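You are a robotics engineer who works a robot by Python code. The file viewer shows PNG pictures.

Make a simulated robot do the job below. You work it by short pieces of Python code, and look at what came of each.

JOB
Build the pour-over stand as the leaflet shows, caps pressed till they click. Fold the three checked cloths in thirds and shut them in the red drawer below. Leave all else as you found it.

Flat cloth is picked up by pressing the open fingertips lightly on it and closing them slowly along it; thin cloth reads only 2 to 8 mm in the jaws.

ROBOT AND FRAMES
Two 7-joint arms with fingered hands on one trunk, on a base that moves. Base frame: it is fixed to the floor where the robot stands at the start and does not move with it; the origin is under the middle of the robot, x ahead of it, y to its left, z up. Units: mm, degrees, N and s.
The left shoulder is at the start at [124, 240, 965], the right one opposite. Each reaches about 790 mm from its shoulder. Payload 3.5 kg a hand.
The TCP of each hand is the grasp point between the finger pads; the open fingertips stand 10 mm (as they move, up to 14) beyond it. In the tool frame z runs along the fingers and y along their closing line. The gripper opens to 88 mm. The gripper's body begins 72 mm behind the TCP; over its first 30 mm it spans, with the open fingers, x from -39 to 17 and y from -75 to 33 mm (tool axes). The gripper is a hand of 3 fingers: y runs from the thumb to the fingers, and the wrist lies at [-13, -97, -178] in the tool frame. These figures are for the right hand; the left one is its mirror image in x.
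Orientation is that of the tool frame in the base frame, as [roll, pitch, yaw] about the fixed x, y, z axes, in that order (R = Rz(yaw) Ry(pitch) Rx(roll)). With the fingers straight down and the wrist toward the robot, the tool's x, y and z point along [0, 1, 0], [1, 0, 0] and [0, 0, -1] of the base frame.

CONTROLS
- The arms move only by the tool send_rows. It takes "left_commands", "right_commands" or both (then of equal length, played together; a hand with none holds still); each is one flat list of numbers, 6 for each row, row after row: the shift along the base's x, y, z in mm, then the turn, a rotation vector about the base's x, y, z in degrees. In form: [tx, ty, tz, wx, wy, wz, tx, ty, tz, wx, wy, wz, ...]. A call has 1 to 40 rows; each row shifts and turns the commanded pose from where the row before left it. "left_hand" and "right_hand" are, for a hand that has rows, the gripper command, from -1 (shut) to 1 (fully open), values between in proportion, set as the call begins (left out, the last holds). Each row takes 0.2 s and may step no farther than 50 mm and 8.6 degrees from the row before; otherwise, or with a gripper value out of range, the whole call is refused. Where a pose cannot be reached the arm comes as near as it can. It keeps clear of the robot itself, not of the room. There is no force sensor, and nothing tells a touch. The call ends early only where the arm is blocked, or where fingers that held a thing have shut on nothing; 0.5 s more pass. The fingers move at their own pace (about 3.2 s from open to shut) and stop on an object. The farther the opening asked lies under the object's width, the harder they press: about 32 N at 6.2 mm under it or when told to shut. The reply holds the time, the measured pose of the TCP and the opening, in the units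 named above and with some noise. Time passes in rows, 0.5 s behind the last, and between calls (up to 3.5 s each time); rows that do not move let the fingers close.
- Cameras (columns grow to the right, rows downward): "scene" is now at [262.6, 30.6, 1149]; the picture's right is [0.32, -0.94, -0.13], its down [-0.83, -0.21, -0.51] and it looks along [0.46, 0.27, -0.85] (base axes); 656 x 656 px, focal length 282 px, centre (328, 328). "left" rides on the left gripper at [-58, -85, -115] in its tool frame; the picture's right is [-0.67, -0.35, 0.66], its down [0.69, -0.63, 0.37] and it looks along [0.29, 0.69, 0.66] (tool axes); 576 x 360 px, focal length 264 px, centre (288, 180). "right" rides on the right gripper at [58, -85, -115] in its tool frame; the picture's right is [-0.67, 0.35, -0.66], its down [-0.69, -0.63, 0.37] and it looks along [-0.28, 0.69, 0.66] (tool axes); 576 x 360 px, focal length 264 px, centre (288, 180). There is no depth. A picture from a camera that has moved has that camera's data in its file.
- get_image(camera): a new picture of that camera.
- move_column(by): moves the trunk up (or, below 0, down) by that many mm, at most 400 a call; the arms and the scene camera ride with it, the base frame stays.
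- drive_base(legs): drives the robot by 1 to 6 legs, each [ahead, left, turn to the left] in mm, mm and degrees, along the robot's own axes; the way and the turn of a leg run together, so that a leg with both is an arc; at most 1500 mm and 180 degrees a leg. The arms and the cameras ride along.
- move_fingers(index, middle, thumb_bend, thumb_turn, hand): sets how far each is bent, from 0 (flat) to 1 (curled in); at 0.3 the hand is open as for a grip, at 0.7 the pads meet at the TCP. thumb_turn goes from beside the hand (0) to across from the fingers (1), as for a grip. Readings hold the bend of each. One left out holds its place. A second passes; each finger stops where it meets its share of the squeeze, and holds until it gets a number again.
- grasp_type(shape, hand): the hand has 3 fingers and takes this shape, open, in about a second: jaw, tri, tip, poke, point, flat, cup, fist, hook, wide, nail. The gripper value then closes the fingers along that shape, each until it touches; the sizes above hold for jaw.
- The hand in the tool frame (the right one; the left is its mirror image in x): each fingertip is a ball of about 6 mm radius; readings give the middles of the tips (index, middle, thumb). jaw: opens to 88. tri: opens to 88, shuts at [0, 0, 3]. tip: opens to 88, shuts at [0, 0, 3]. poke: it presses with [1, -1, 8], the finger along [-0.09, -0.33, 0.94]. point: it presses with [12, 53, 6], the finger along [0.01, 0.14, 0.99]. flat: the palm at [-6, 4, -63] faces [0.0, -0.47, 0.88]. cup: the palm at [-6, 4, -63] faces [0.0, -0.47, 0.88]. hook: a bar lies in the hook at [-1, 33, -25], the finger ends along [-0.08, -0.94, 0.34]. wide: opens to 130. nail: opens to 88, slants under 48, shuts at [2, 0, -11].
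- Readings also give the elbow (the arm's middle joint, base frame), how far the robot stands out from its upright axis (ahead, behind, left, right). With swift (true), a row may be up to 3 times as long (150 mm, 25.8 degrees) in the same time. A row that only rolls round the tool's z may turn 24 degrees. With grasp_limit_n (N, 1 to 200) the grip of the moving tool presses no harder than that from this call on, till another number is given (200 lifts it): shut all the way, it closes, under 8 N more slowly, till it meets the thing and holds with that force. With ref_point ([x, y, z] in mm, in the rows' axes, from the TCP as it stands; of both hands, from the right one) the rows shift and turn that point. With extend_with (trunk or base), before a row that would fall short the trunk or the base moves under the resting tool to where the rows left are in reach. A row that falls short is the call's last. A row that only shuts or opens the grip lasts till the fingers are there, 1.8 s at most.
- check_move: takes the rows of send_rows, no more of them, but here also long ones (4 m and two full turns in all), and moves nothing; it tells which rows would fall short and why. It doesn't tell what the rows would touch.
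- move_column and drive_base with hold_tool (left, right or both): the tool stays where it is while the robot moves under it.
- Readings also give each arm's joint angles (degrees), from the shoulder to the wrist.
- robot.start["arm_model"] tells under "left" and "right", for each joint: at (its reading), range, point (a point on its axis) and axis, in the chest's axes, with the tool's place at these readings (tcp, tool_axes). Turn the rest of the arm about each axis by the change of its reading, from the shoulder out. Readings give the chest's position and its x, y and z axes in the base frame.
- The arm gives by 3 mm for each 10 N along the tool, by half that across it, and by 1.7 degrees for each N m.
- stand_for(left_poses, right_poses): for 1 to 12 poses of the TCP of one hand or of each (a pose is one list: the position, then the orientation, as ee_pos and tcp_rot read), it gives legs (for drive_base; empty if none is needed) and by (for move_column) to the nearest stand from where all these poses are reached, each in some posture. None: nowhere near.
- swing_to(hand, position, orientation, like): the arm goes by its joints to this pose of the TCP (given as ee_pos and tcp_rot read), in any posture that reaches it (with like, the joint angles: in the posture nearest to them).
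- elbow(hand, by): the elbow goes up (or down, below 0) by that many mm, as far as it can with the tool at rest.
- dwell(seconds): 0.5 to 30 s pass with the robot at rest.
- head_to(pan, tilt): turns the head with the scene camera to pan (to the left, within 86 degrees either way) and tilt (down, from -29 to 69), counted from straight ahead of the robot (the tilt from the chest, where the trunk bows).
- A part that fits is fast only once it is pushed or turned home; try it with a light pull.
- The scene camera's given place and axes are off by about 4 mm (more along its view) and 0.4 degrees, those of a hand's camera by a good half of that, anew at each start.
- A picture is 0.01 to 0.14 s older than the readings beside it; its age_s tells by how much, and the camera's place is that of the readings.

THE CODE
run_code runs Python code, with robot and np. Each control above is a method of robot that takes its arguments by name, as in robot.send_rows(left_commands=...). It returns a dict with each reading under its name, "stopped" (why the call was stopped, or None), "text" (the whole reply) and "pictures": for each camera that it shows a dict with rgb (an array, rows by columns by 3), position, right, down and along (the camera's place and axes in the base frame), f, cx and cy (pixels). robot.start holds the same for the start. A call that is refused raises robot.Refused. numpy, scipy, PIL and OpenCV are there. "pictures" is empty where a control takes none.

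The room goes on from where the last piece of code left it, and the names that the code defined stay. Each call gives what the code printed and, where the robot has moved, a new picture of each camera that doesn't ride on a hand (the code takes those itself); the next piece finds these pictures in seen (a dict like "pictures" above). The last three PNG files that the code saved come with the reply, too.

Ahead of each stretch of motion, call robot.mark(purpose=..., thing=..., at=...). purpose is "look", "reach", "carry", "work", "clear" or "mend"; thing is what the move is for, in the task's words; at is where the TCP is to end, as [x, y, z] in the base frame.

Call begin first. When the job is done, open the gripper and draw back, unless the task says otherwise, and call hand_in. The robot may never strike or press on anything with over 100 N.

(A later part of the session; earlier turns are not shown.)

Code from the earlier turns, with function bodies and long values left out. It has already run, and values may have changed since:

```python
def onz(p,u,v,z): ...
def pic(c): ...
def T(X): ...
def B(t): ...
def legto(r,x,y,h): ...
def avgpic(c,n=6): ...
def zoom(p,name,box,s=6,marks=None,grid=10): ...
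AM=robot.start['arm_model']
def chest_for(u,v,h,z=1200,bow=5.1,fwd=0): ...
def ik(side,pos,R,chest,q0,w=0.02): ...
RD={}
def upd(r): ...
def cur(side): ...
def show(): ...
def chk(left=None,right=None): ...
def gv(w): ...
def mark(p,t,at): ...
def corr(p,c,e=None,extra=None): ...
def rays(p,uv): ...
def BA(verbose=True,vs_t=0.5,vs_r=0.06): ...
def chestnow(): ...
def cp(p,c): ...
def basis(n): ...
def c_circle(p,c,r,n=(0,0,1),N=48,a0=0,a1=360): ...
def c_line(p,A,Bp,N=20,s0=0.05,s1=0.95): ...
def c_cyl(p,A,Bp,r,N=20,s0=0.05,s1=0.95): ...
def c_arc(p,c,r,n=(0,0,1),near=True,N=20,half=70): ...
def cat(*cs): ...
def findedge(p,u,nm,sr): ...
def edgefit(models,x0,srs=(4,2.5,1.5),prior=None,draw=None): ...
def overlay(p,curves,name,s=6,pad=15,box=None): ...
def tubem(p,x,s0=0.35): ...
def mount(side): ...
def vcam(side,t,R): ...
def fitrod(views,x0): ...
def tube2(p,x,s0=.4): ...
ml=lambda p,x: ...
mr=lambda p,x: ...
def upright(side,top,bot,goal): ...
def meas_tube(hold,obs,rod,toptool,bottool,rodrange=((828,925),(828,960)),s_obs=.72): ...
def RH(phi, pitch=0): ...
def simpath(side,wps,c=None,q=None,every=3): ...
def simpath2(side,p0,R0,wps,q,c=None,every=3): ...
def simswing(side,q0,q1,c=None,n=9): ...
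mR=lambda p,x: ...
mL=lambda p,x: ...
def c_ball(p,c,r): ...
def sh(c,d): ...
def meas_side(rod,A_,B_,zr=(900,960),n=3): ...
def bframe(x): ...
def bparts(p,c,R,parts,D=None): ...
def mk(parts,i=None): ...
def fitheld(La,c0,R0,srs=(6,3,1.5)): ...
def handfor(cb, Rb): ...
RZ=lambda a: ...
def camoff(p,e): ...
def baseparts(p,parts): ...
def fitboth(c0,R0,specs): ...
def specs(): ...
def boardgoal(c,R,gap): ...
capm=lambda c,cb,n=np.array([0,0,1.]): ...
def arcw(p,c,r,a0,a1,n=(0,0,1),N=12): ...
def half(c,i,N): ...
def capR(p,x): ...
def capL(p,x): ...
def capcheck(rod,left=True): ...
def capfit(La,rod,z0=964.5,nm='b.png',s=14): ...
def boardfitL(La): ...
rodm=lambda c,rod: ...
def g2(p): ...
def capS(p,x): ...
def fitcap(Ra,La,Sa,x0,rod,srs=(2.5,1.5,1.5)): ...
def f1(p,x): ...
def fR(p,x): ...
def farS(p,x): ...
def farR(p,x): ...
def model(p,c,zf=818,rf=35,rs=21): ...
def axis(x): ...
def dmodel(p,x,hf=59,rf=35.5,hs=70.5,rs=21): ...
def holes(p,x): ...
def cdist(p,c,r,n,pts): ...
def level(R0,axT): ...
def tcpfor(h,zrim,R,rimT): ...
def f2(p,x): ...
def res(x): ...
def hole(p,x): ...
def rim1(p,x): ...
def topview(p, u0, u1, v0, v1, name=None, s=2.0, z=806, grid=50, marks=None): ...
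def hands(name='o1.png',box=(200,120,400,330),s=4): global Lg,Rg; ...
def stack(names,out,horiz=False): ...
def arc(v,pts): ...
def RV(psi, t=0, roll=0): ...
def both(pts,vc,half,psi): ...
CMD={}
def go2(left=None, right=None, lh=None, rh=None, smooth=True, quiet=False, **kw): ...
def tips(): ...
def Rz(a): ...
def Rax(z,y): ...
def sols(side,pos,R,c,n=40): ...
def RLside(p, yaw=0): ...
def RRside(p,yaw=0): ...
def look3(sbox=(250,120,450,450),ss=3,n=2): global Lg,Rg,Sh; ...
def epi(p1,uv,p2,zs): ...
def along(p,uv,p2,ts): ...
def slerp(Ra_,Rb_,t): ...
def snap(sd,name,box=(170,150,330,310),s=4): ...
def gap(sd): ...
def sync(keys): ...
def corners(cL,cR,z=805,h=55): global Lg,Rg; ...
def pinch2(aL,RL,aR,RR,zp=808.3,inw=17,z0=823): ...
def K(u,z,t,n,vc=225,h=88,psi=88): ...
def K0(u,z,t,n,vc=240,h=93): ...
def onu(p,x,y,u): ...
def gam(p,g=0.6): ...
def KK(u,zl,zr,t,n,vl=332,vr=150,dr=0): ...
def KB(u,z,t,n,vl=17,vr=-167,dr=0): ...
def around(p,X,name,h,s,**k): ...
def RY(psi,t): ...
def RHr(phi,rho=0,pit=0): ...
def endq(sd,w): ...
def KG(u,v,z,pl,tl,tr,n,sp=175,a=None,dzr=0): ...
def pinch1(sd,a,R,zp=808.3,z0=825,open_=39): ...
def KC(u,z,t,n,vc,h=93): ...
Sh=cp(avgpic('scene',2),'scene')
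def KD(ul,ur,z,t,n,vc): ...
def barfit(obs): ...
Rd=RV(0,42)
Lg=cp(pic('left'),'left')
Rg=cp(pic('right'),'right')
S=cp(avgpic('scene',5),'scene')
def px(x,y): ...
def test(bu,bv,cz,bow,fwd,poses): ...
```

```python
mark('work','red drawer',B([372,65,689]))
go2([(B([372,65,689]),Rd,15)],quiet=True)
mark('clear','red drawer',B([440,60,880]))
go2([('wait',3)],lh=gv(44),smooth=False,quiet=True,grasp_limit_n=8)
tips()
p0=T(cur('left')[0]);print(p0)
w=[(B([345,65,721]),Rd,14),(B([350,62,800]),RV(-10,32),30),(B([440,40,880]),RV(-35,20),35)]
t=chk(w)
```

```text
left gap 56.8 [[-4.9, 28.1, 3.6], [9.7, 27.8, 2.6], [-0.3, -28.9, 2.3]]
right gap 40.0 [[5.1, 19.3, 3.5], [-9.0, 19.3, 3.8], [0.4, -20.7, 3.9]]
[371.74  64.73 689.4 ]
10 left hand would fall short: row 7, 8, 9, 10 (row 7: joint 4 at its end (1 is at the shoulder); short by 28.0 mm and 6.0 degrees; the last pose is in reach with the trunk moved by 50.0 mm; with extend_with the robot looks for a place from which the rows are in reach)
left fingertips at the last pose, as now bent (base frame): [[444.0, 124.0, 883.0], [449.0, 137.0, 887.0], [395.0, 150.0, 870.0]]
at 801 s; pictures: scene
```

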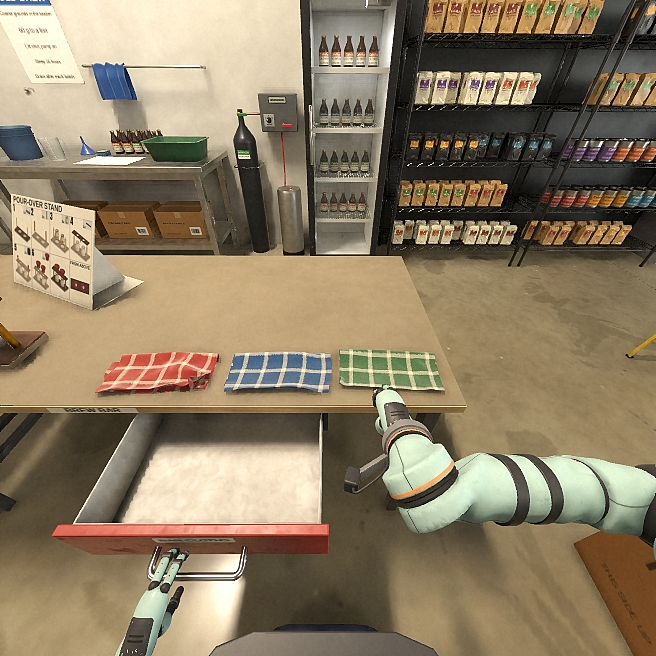

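```python
wl=[(B([350,65,716]),Rd,14),(B([368,52,800]),Rd,30),(B([500,-20,825]),RV(-15,40),42),(B([590,-130,865]),RV(-55,24),42),(B([660,-232,890]),RV(-88,10),40)]
wr=[(B([600,-370,900]),RV(40,18),20),(B([660,-410,890]),RV(88,10),20)]
t=chk(wl,wr)
simpath2('left',*cur('left'),wl,np.array(RD['left_joint angles']))
simpath2('right',*cur('right'),wr,np.array(RD['right_joint angles']))
```

```text
21 every row is in reach
left fingertips at the last pose, as now bent (base frame): [[699.0, -105.0, 885.0], [713.0, -101.0, 889.0], [689.0, -49.0, 888.0]]
right fingertips at the last pose, as now bent (base frame): [[728.0, -232.0, 886.0], [741.0, -229.0, 889.0], [740.0, -269.0, 887.0]]
0 [372.  65. 689.] [  16.   59.  -96.  112.  -41. -108.  162.] 0.0 elb [204. 287. 951.] wr [181.  77. 756.]
3 [350.  65. 716.] [  14.   62.  -97.  119.  -42. -111.  160.] 0.0 elb [194. 298. 965.] wr [159.  78. 783.]
6 [368.  52. 800.] [  18.   70.  -97.  138.  -38. -113.  150.] 0.0 elb [ 207.  317. 1001.] wr [177.  65. 867.]
9 [467.  -2. 819.] [  38.   65.  -93.  138.  -21. -101.  131.] 0.0 elb [ 290.  294. 1006.] wr [281.  30. 894.]
12 [530. -57. 838.] [ 59.  63. -94. 136.  -4. -83. 112.] 0.0 elb [ 363.  268. 1052.] wr [364.   4. 938.]
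15 [ 575. -112.  858.] [ 82.  59. -99. 127.  15. -59.  91.] 0.0 elb [ 422.  225. 1124.] wr [447. -28. 992.]
18 [ 618. -171.  875.] [ 106.   47. -114.  108.   32.  -24.   69.] 0.0 elb [ 462.  142. 1209.] wr [ 539.  -73. 1034.]
21 [ 660. -232.  890.] [ 122.   21. -138.   76.   23.   26.   69.] 0.0 elb [ 465.   -3. 1254.] wr [ 638. -135. 1067.]
0 [ 561. -287.  898.] [  53.   44.  -64.  134.   37. -120.  123.] 0.0 elb [ 387. -585.  983.] wr [ 399. -300. 1018.]
3 [ 581. -328.  899.] [ 60.  64. -68. 134.  34. -81.  97.] 0.0 elb [ 371. -653. 1068.] wr [ 435. -376. 1032.]
6 [ 600. -370.  900.] [ 68.  77. -74. 127.  42. -46.  63.] 0.0 elb [ 347. -682. 1131.] wr [ 482. -442. 1049.]
9 [ 626. -387.  896.] [ 82.  77. -89. 112.  85. -25.   0.] 0.0 elb [ 362. -671. 1169.] wr [ 546. -480. 1057.]
12 [ 651. -404.  891.] [ 75.  70. -75.  93. 129. -50. -47.] 0.0 elb [ 382. -656. 1134.] wr [ 615. -503. 1065.]
13 [ 660. -410.  890.] [ 75.  67. -73.  86. 136. -59. -54.] 0.0 elb [ 393. -645. 1128.] wr [ 638. -507. 1067.]
at 801 s; pictures: scene
```

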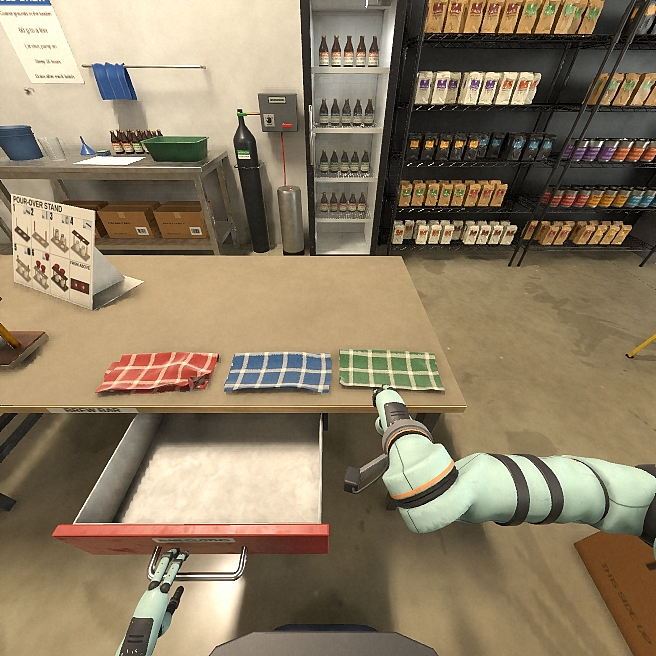

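```python
mark('reach','green checked cloth',B([690,-255,890]))
go2(wl,wr,lh=gv(44),rh=gv(44),grasp_limit_n=8)
g=B([135,-215,0]); upd(robot.drive_base(legs=[legto(RD,g[0],g[1],13.1)]));CMD.clear();show()
look3(sbox=(220,280,500,480),ss=4)
```

```text
left T [ 660.74 -232.3   890.8 ] rpy [179.7  -9.8  15. ] grip 43.0 q [ 124.   20. -141.   78.   31.   27.   62.] elbow [ 463.  -11. 1265.]
right T [ 660.35 -410.04  890.  ] rpy [ 179.6    9.9 -168.9] grip 43.0 q [ 84.  69. -87.  88. 143. -52. -61.] elbow [ 398. -642. 1160.]
t 807.0 base [ 106.93 -192.14] 13.0 chest [167.6, -160.2, 1139.2]
left T [ 689.5  -255.63  889.4 ] rpy [179.8  -9.7  15.1] grip 43.0 q [ 124.   20. -141.   78.   31.   27.   62.] elbow [ 490.  -34. 1264.]
right T [ 689.37 -433.12  888.9 ] rpy [ 179.5    9.8 -168.8] grip 43.0 q [ 84.  69. -87.  88. 143. -52. -61.] elbow [ 426. -665. 1160.]
t 808.5 base [ 132.72 -215.9 ] 13.4 chest [201.8, -177.5, 1139.1]
at 808 s; pictures: scene, o1.png, o2.png
```

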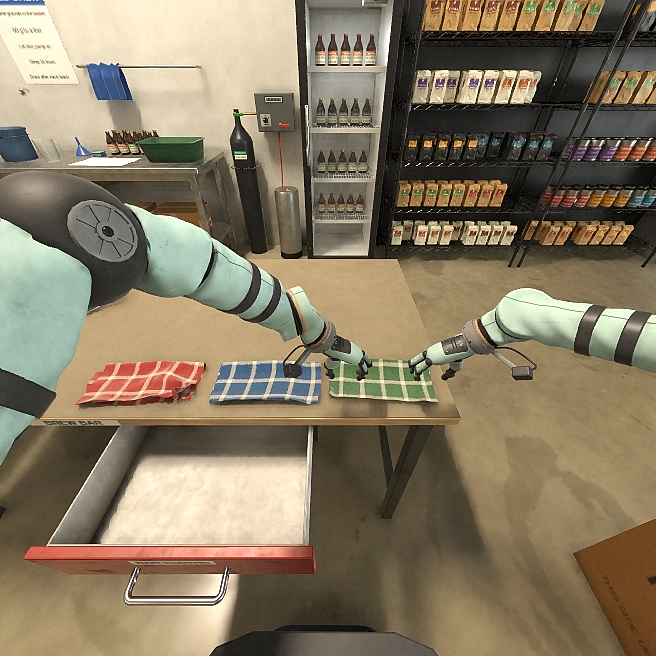

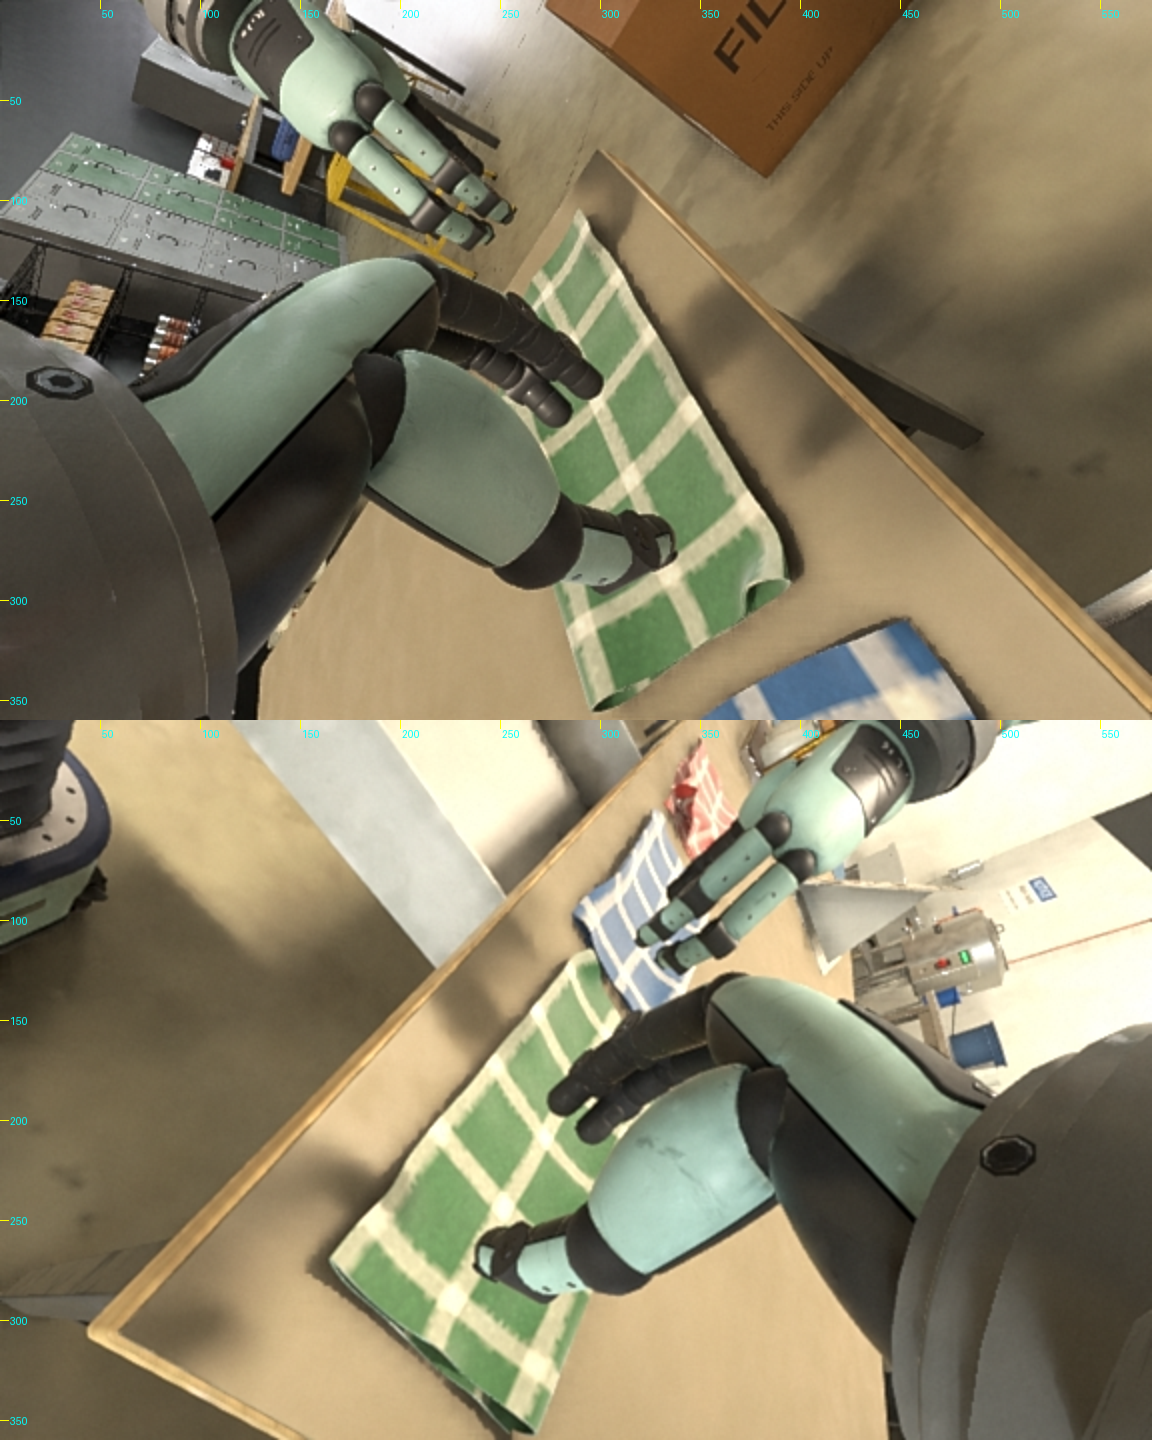

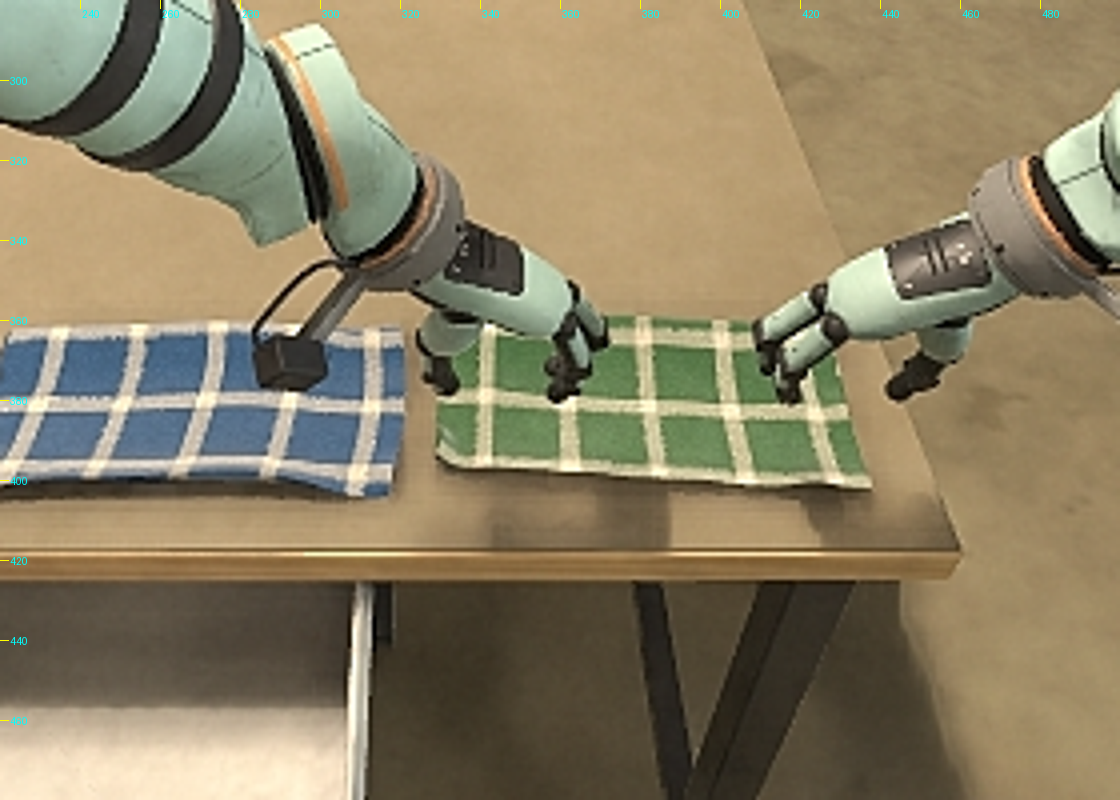

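```python
topview(Lg,660,840,-400,-180,'a.png',s=4,z=808,grid=20)
topview(Rg,660,840,-500,-280,'b.png',s=4,z=808,grid=20)
stack(['a.png','b.png'],'o1.png',True)
zoom(Lg,'a.png',(280,240,420,360),6,grid=20);zoom(Rg,'b.png',(150,240,290,360),6,grid=20);stack(['a.png','b.png'],'o2.png',True)
RLp=RV(-90.5,10);RRp=RV(87.5,10)
wl,wr=sync([([742,-262,840],RLp,[733,-426,840],RRp,5),([742,-262,809],RLp,[733,-426,809],RRp,4),([742,-284,809],RLp,[733,-404,809],RRp,4),([720,-284,880],RLp,[712,-404,880],RRp,4),([555,100,880],RLp,[555,-20,880],RRp,12),([555,100,675],RLp,[555,-20,675],RRp,8)])
t=chk(wl,wr)
```

```text
37 every row is in reach
left fingertips at the last pose, as now bent (base frame): [[519.0, 196.0, 671.0], [533.0, 199.0, 675.0], [511.0, 252.0, 674.0]]
right fingertips at the last pose, as now bent (base frame): [[535.0, 134.0, 672.0], [548.0, 136.0, 675.0], [550.0, 80.0, 673.0]]
at 808 s; pictures: scene, o1.png, o2.png
```

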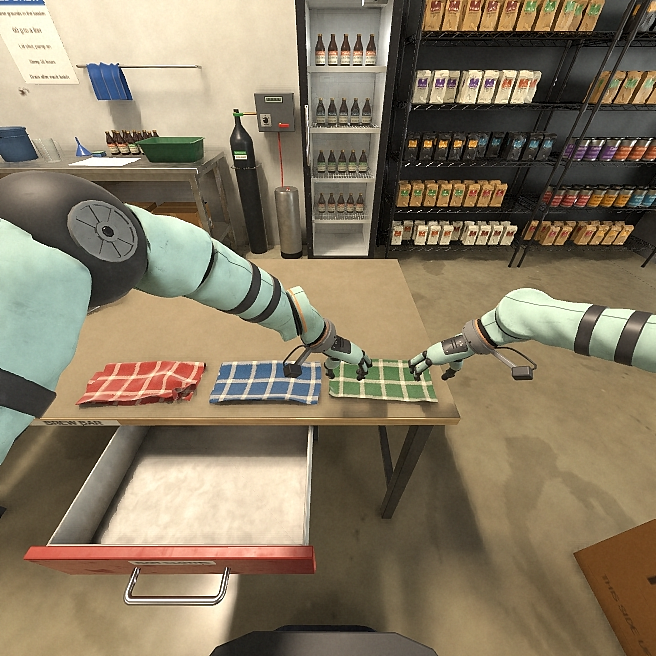

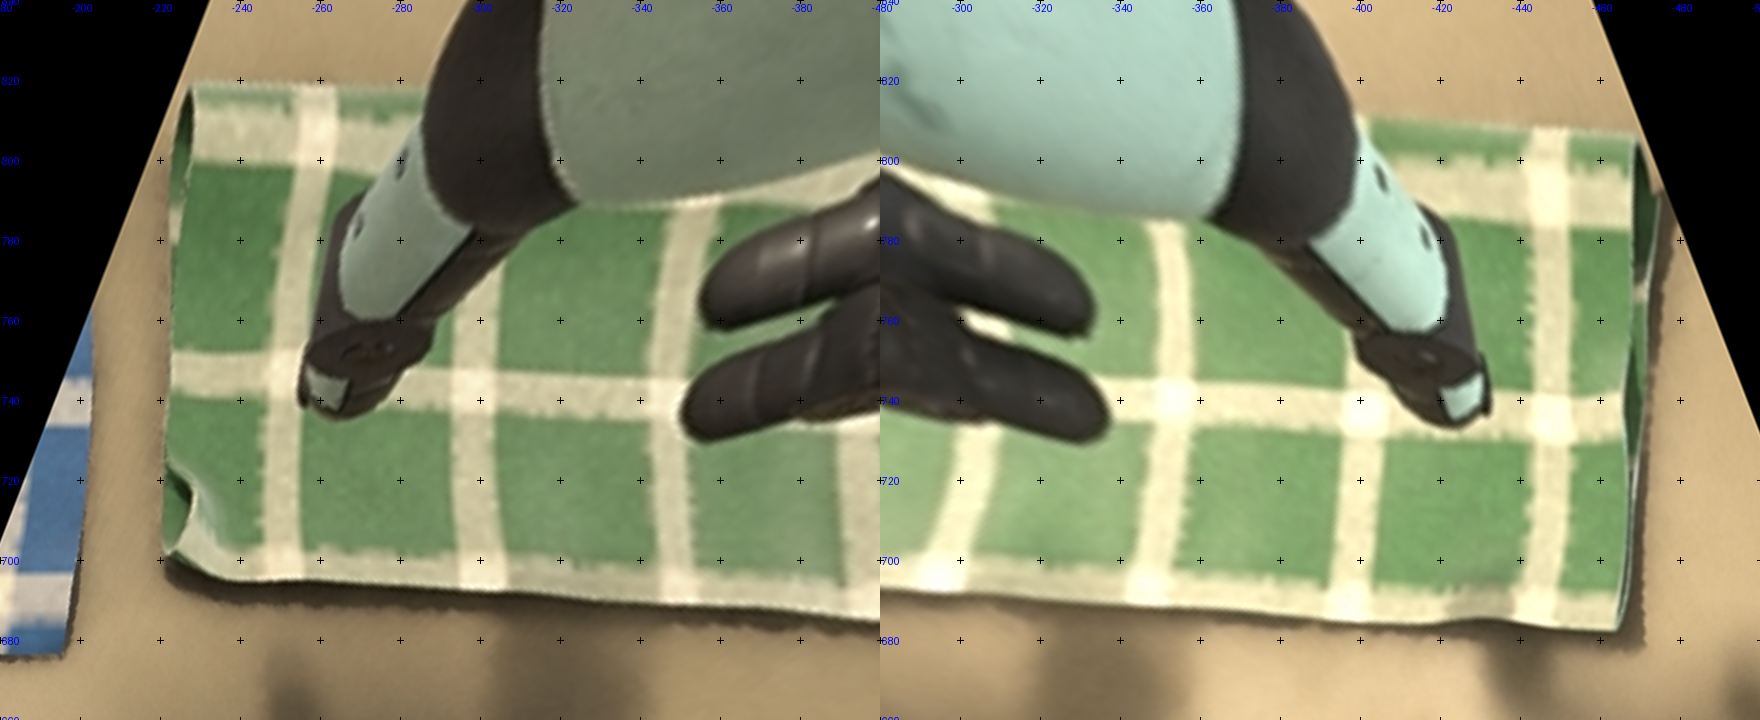

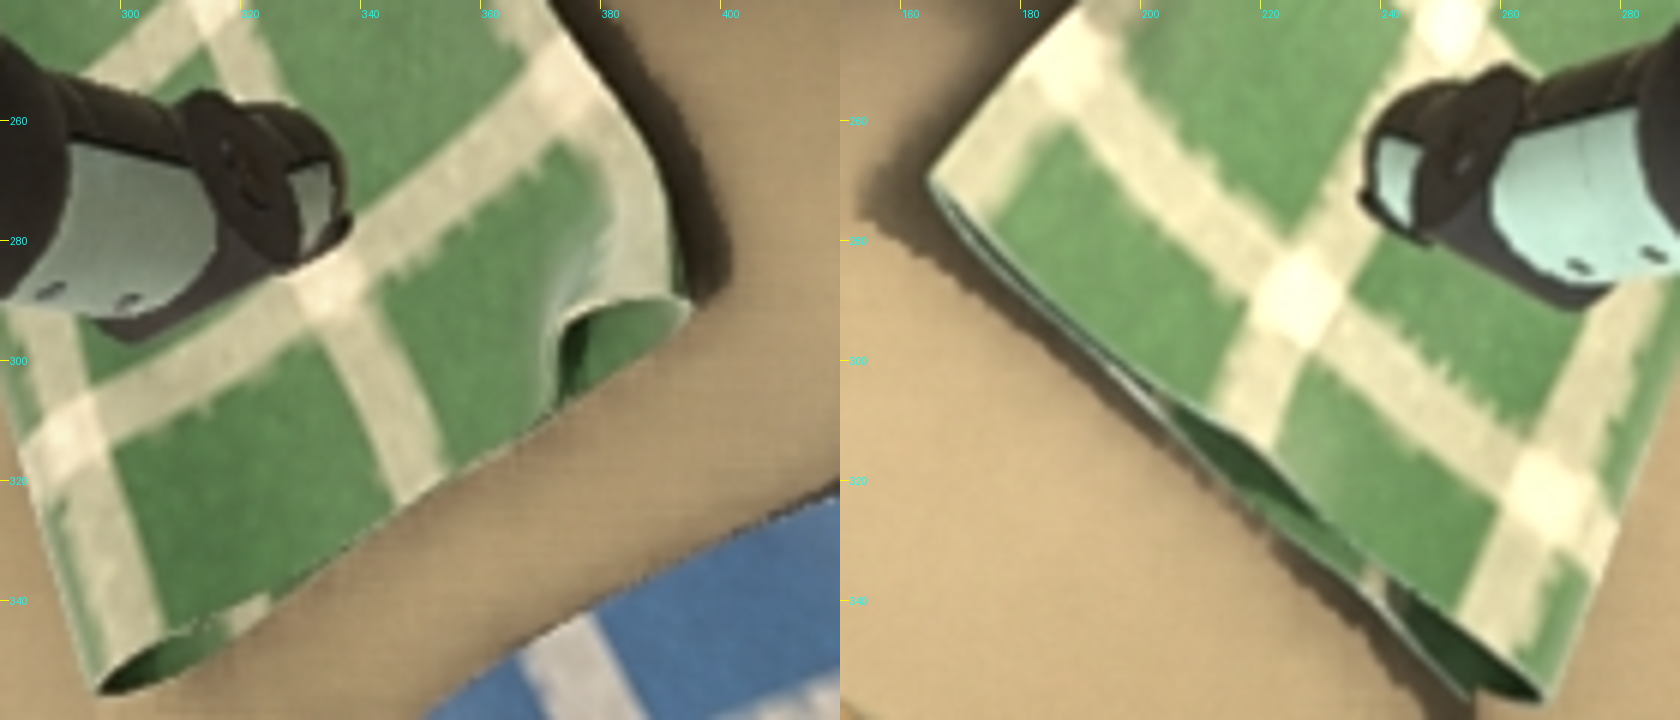

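```python
def pinch3(aL,RL,aR,RR,zp=809,z0=836,in1=14,in2=6,pre=None):
    dl=RL[:,1].copy();dr=RR[:,1].copy();dl[2]=dr[2]=0
    wl,wr=sync((pre or [])+[([*aL,z0],RL,[*aR,z0],RR,4),([*aL,zp+7],RL,[*aR,zp+7],RR,2),([*aL,zp],RL,[*aR,zp],RR,2)])
    r=go2(wl,wr,quiet=True)
    print('pressed',T(cur('left')[0]),T(cur('right')[0]),round(gap('left'),1),round(gap('right'),1))
    if r['stopped']: return
    global P1;P1=(cp(pic('left'),'left'),cp(pic('right'),'right'))
    pl=B([*aL,zp]);pr=B([*aR,zp])
    go2(left=[(pl+dl*in1,RL,in1/6+.01)],right=[(pr+dr*in1,RR,in1/6+.01)],lh=gv(14),rh=gv(14),grasp_limit_n=7,smooth=False,quiet=True)
    print('half',round(gap('left'),1),round(gap('right'),1))
    go2(left=[(pl+dl*(in1+in2),RL,in2/4+.01),('wait',1)],right=[(pr+dr*(in1+in2),RR,in2/4+.01),('wait',1)],lh=-1,rh=-1,smooth=False);tips()
mark('reach','green checked cloth',B([747,-264,809]))
upd(robot.elbow(hand='left',by=-170));CMD.clear()
RLp=RV(-91,10);RRp=RV(86,10)
pinch3((746,-264),RLp,(737,-427),RRp)
look3(sbox=(280,300,480,430),ss=6)
```

```text
pressed [ 745.96 -265.38  812.6 ] [ 736.28 -426.58  812.3 ] 58.0 55.6
half 24.9 20.0
left T [ 746.28 -284.76  812.4 ] rpy [-179.8  -10.3   12.3] grip 14.7 q [ 83.  11. -73.  35. -86.  57.  97.] elbow [ 496.  -29. 1062.]
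right T [ 737.84 -406.61  812.  ] rpy [ 179.2    9.9 -171. ] grip 5.1 q [ 76.  52. -82.  65. 142. -53. -68.] elbow [ 464. -609. 1093.]
t 816.8 base [ 132.45 -215.73] 13.4 chest [197.3, -176.2, 1139.4]
left gap 21.7 [[-3.7, 13.5, 2.2], [9.5, 9.1, 2.0], [0.0, -10.4, 1.3]]
right gap 14.0 [[4.9, 5.4, 2.4], [-10.0, 4.8, 3.0], [-0.2, -8.9, 1.9]]
at 817 s; pictures: scene, o1.png, o2.png
```

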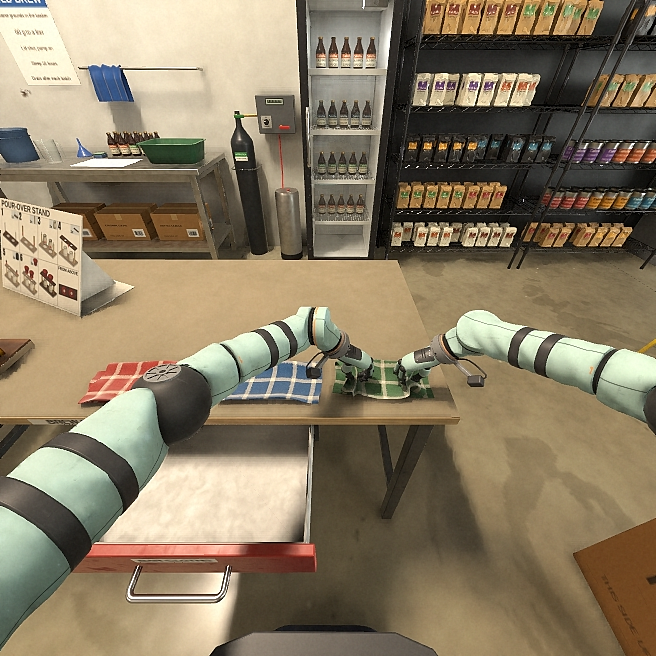

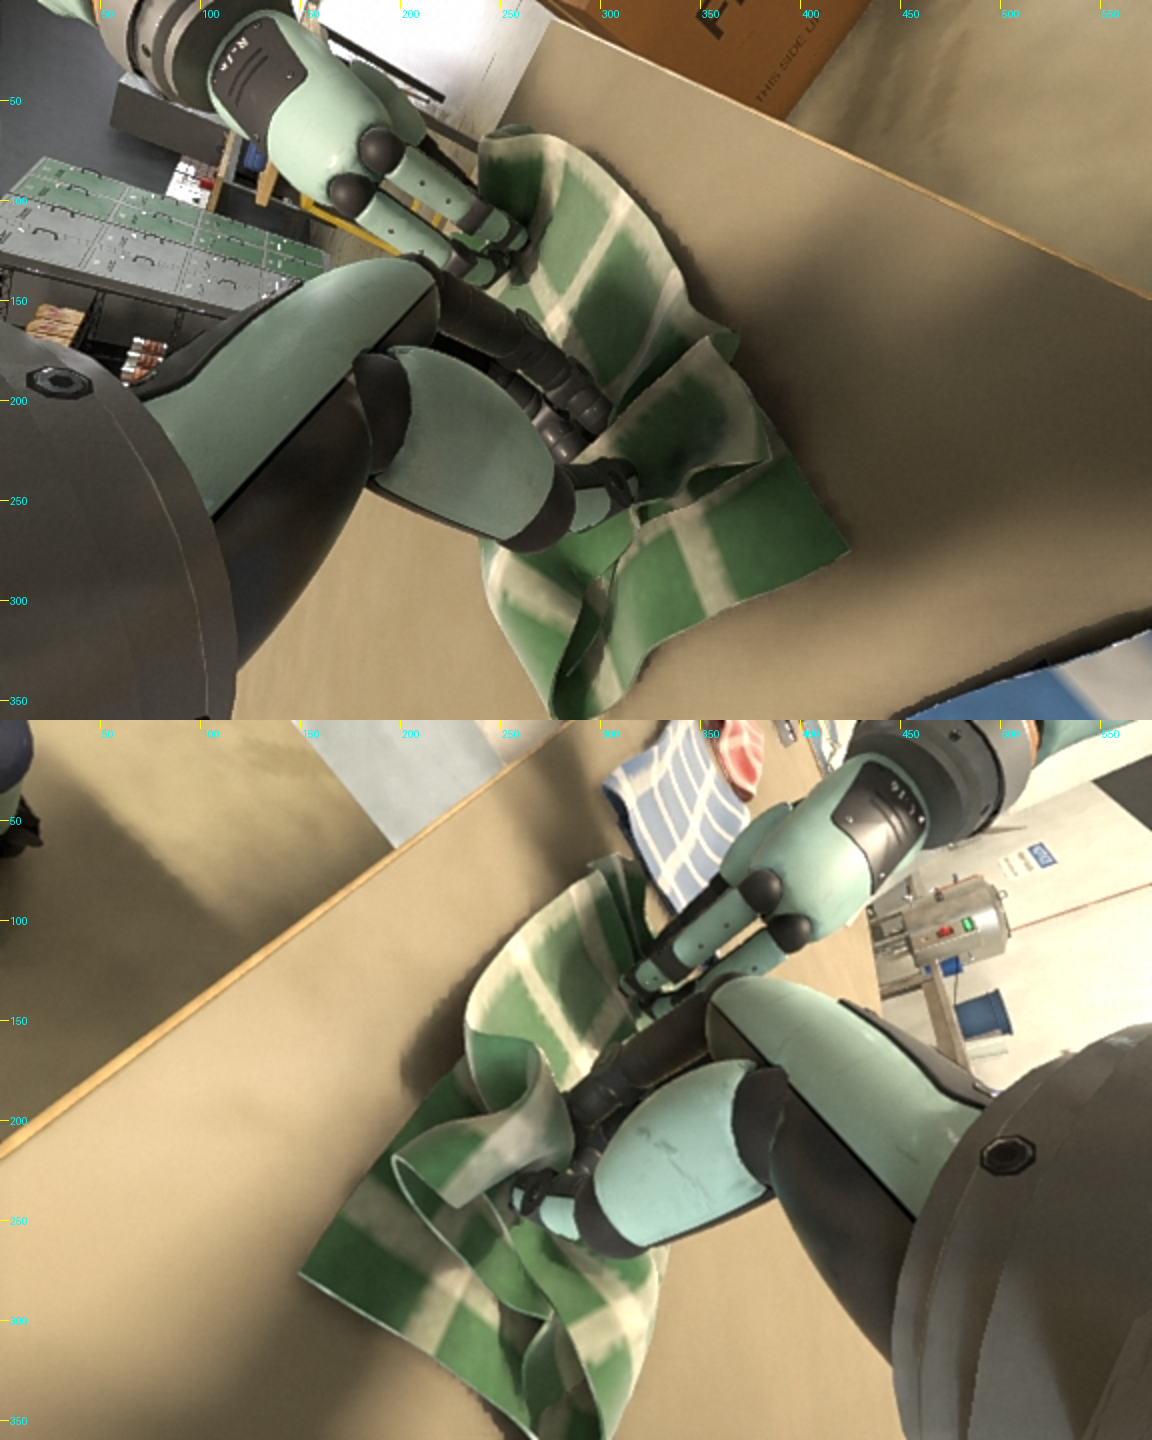

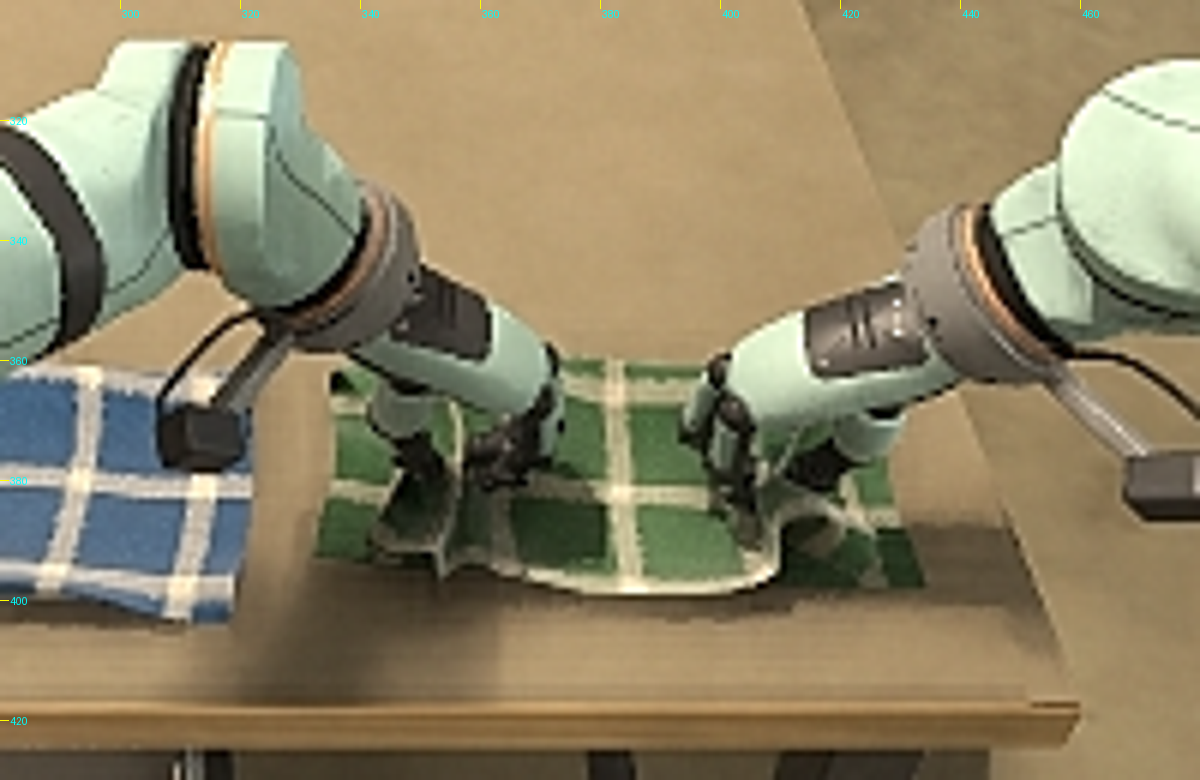

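```python
mark('carry','green checked cloth',B([746,-284,842]))
wl,wr=sync([([746,-284,842],RLp,[737.5,-407,842],RRp,5)])
go2(wl,wr);tips()
look3(sbox=(280,300,480,430),ss=6)
```

```text
STOPPED: stopped in row 7 (left hand): the held thing left the tool; the commanded pose is now the measured one
clock: 818.5
left_ee_pos: [791.7, -108.6, 842.1]
left_tcp_rot: [-179.7, -10.2, 12.2]
left_grip_width: 0.0
left_shape: jaw
left_bend: [0.68, 0.71, 0.7, 1.0]
left_fingertips: [[-5.2, 7.2, 3.4], [10.2, 2.8, 4.1], [-0.4, -4.9, 3.2]]
left_joint angles: [85.8, 15.1, -74.1, 42.7, -87.6, 57.7, 102.7]
left_elbow: [493.0, 102.0, 1079.0]
right_ee_pos: [810.4, -229.1, 842.0]
right_tcp_rot: [179.2, 9.7, -171.0]
right_grip_width: 4.8
right_shape: jaw
right_bend: [0.71, 0.71, 0.66, 1.0]
right_fingertips: [[4.9, 5.4, 2.4], [-10.0, 4.8, 3.0], [-0.2, -8.9, 1.9]]
right_joint angles: [78.5, 54.8, -82.0, 69.5, 141.6, -54.4, -63.2]
right_elbow: [589.0, -498.0, 1112.0]
left joints allow a turn about the tool's z of: [10.0, -10.0]
right joints allow a turn about the tool's z of: [30.0, -60.0]
trunk travel left (down, up): [-217.0, 238.0]
robot x, y, heading: [177.9, -180.1, 13.4]
stands out: [650.0, 260.0, 300.0, 480.0]
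chest position: [199.8, -176.2, 1139.3]
chest axes: [[0.9618, 0.2265, -0.154], [-0.229, 0.9734, 0.001], [0.1501, 0.0343, 0.9881]]
head pan, tilt: [0.0, 32.0]
stopped in row 7 (left hand): the held thing left the tool; the commanded pose is now the measured one
left T [ 746.48 -285.21  842.1 ] rpy [-179.7  -10.2   12.2] grip 0.0 q [ 86.  15. -74.  43. -88.  58. 103.] elbow [ 503.  -12. 1079.]
right T [ 737.38 -406.82  842.  ] rpy [ 179.2    9.7 -171. ] grip 4.8 q [ 78.  55. -82.  70. 142. -54. -63.] elbow [ 461. -619. 1112.]
t 818.5 base [ 132.45 -215.73] 13.4 chest [199.8, -176.2, 1139.3]
left gap 9.9 [[-5.2, 7.2, 3.4], [10.2, 2.8, 4.1], [-0.4, -4.9, 3.2]]
right gap 14.0 [[4.9, 5.4, 2.4], [-10.0, 4.8, 3.0], [-0.2, -8.9, 1.9]]
at 819 s; pictures: scene, o1.png, o2.png
```

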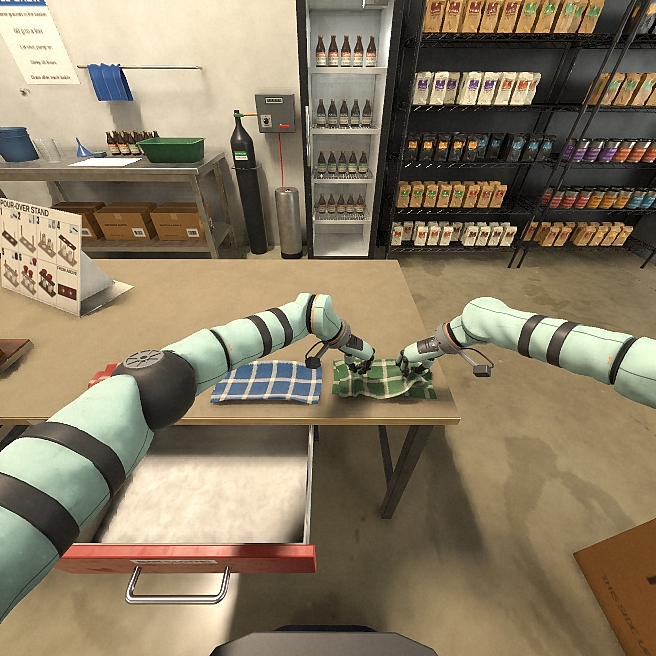

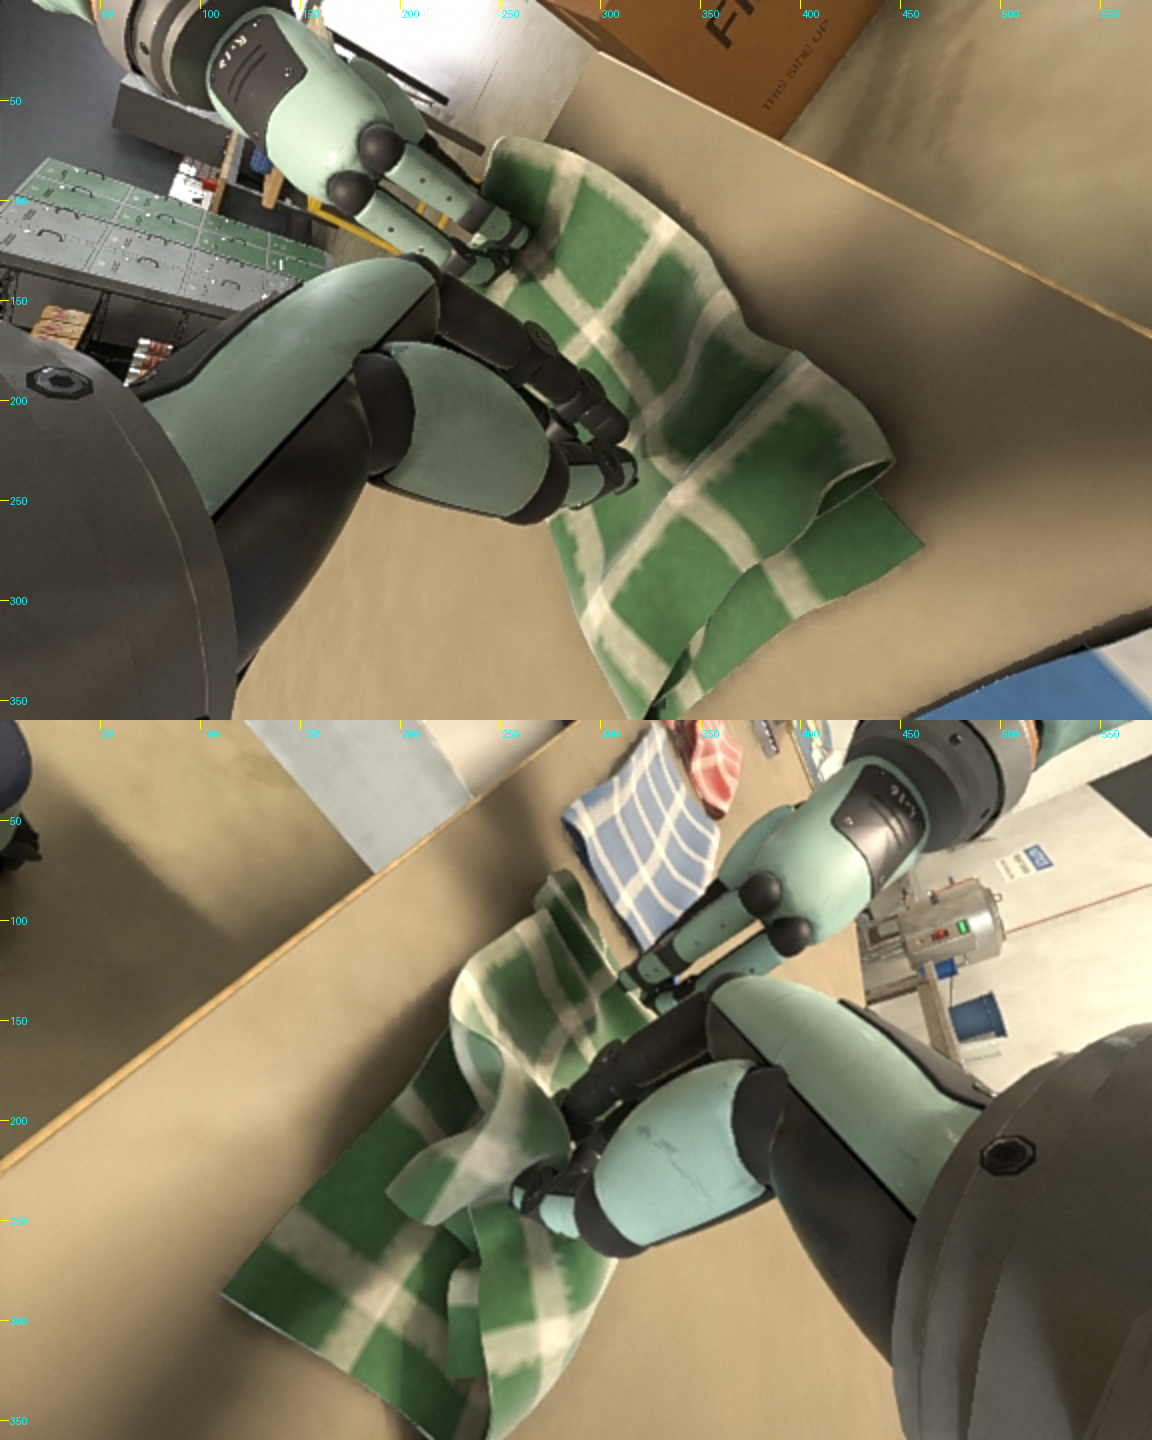

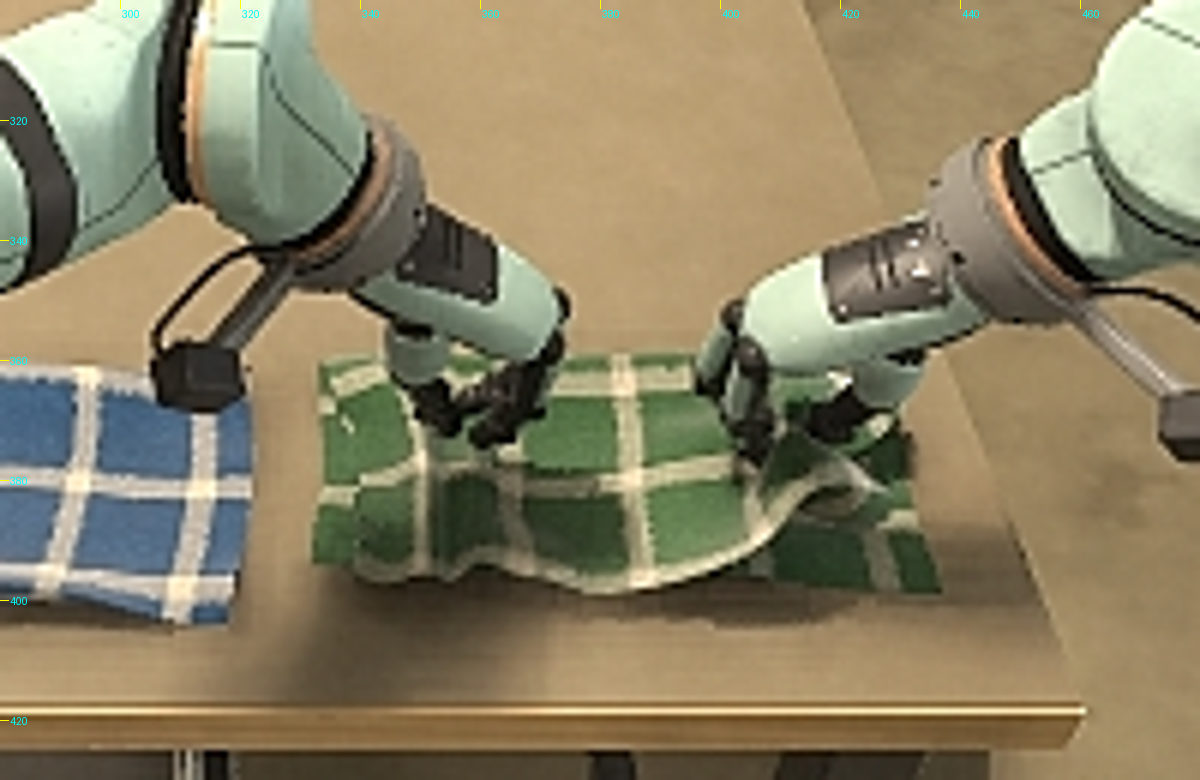

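```python
topview(Lg,660,840,-400,-180,'a.png',s=4,z=810,grid=20)
topview(Rg,660,840,-500,-280,'b.png',s=4,z=806,grid=20)
stack(['a.png','b.png'],'o1.png',True)
topview(Sh,640,860,-500,100,'o2.png',s=3,z=810)
topview(cp(P1[0],'left') if False else P1[0],660,840,-400,-180,'a.png',s=4,z=806,grid=20)
topview(P1[1],660,840,-500,-280,'b.png',s=4,z=806,grid=20)
stack(['a.png','b.png'],'o3.png',True)
```

```text
at 819 s; pictures: o1.png, o2.png, o3.png
```

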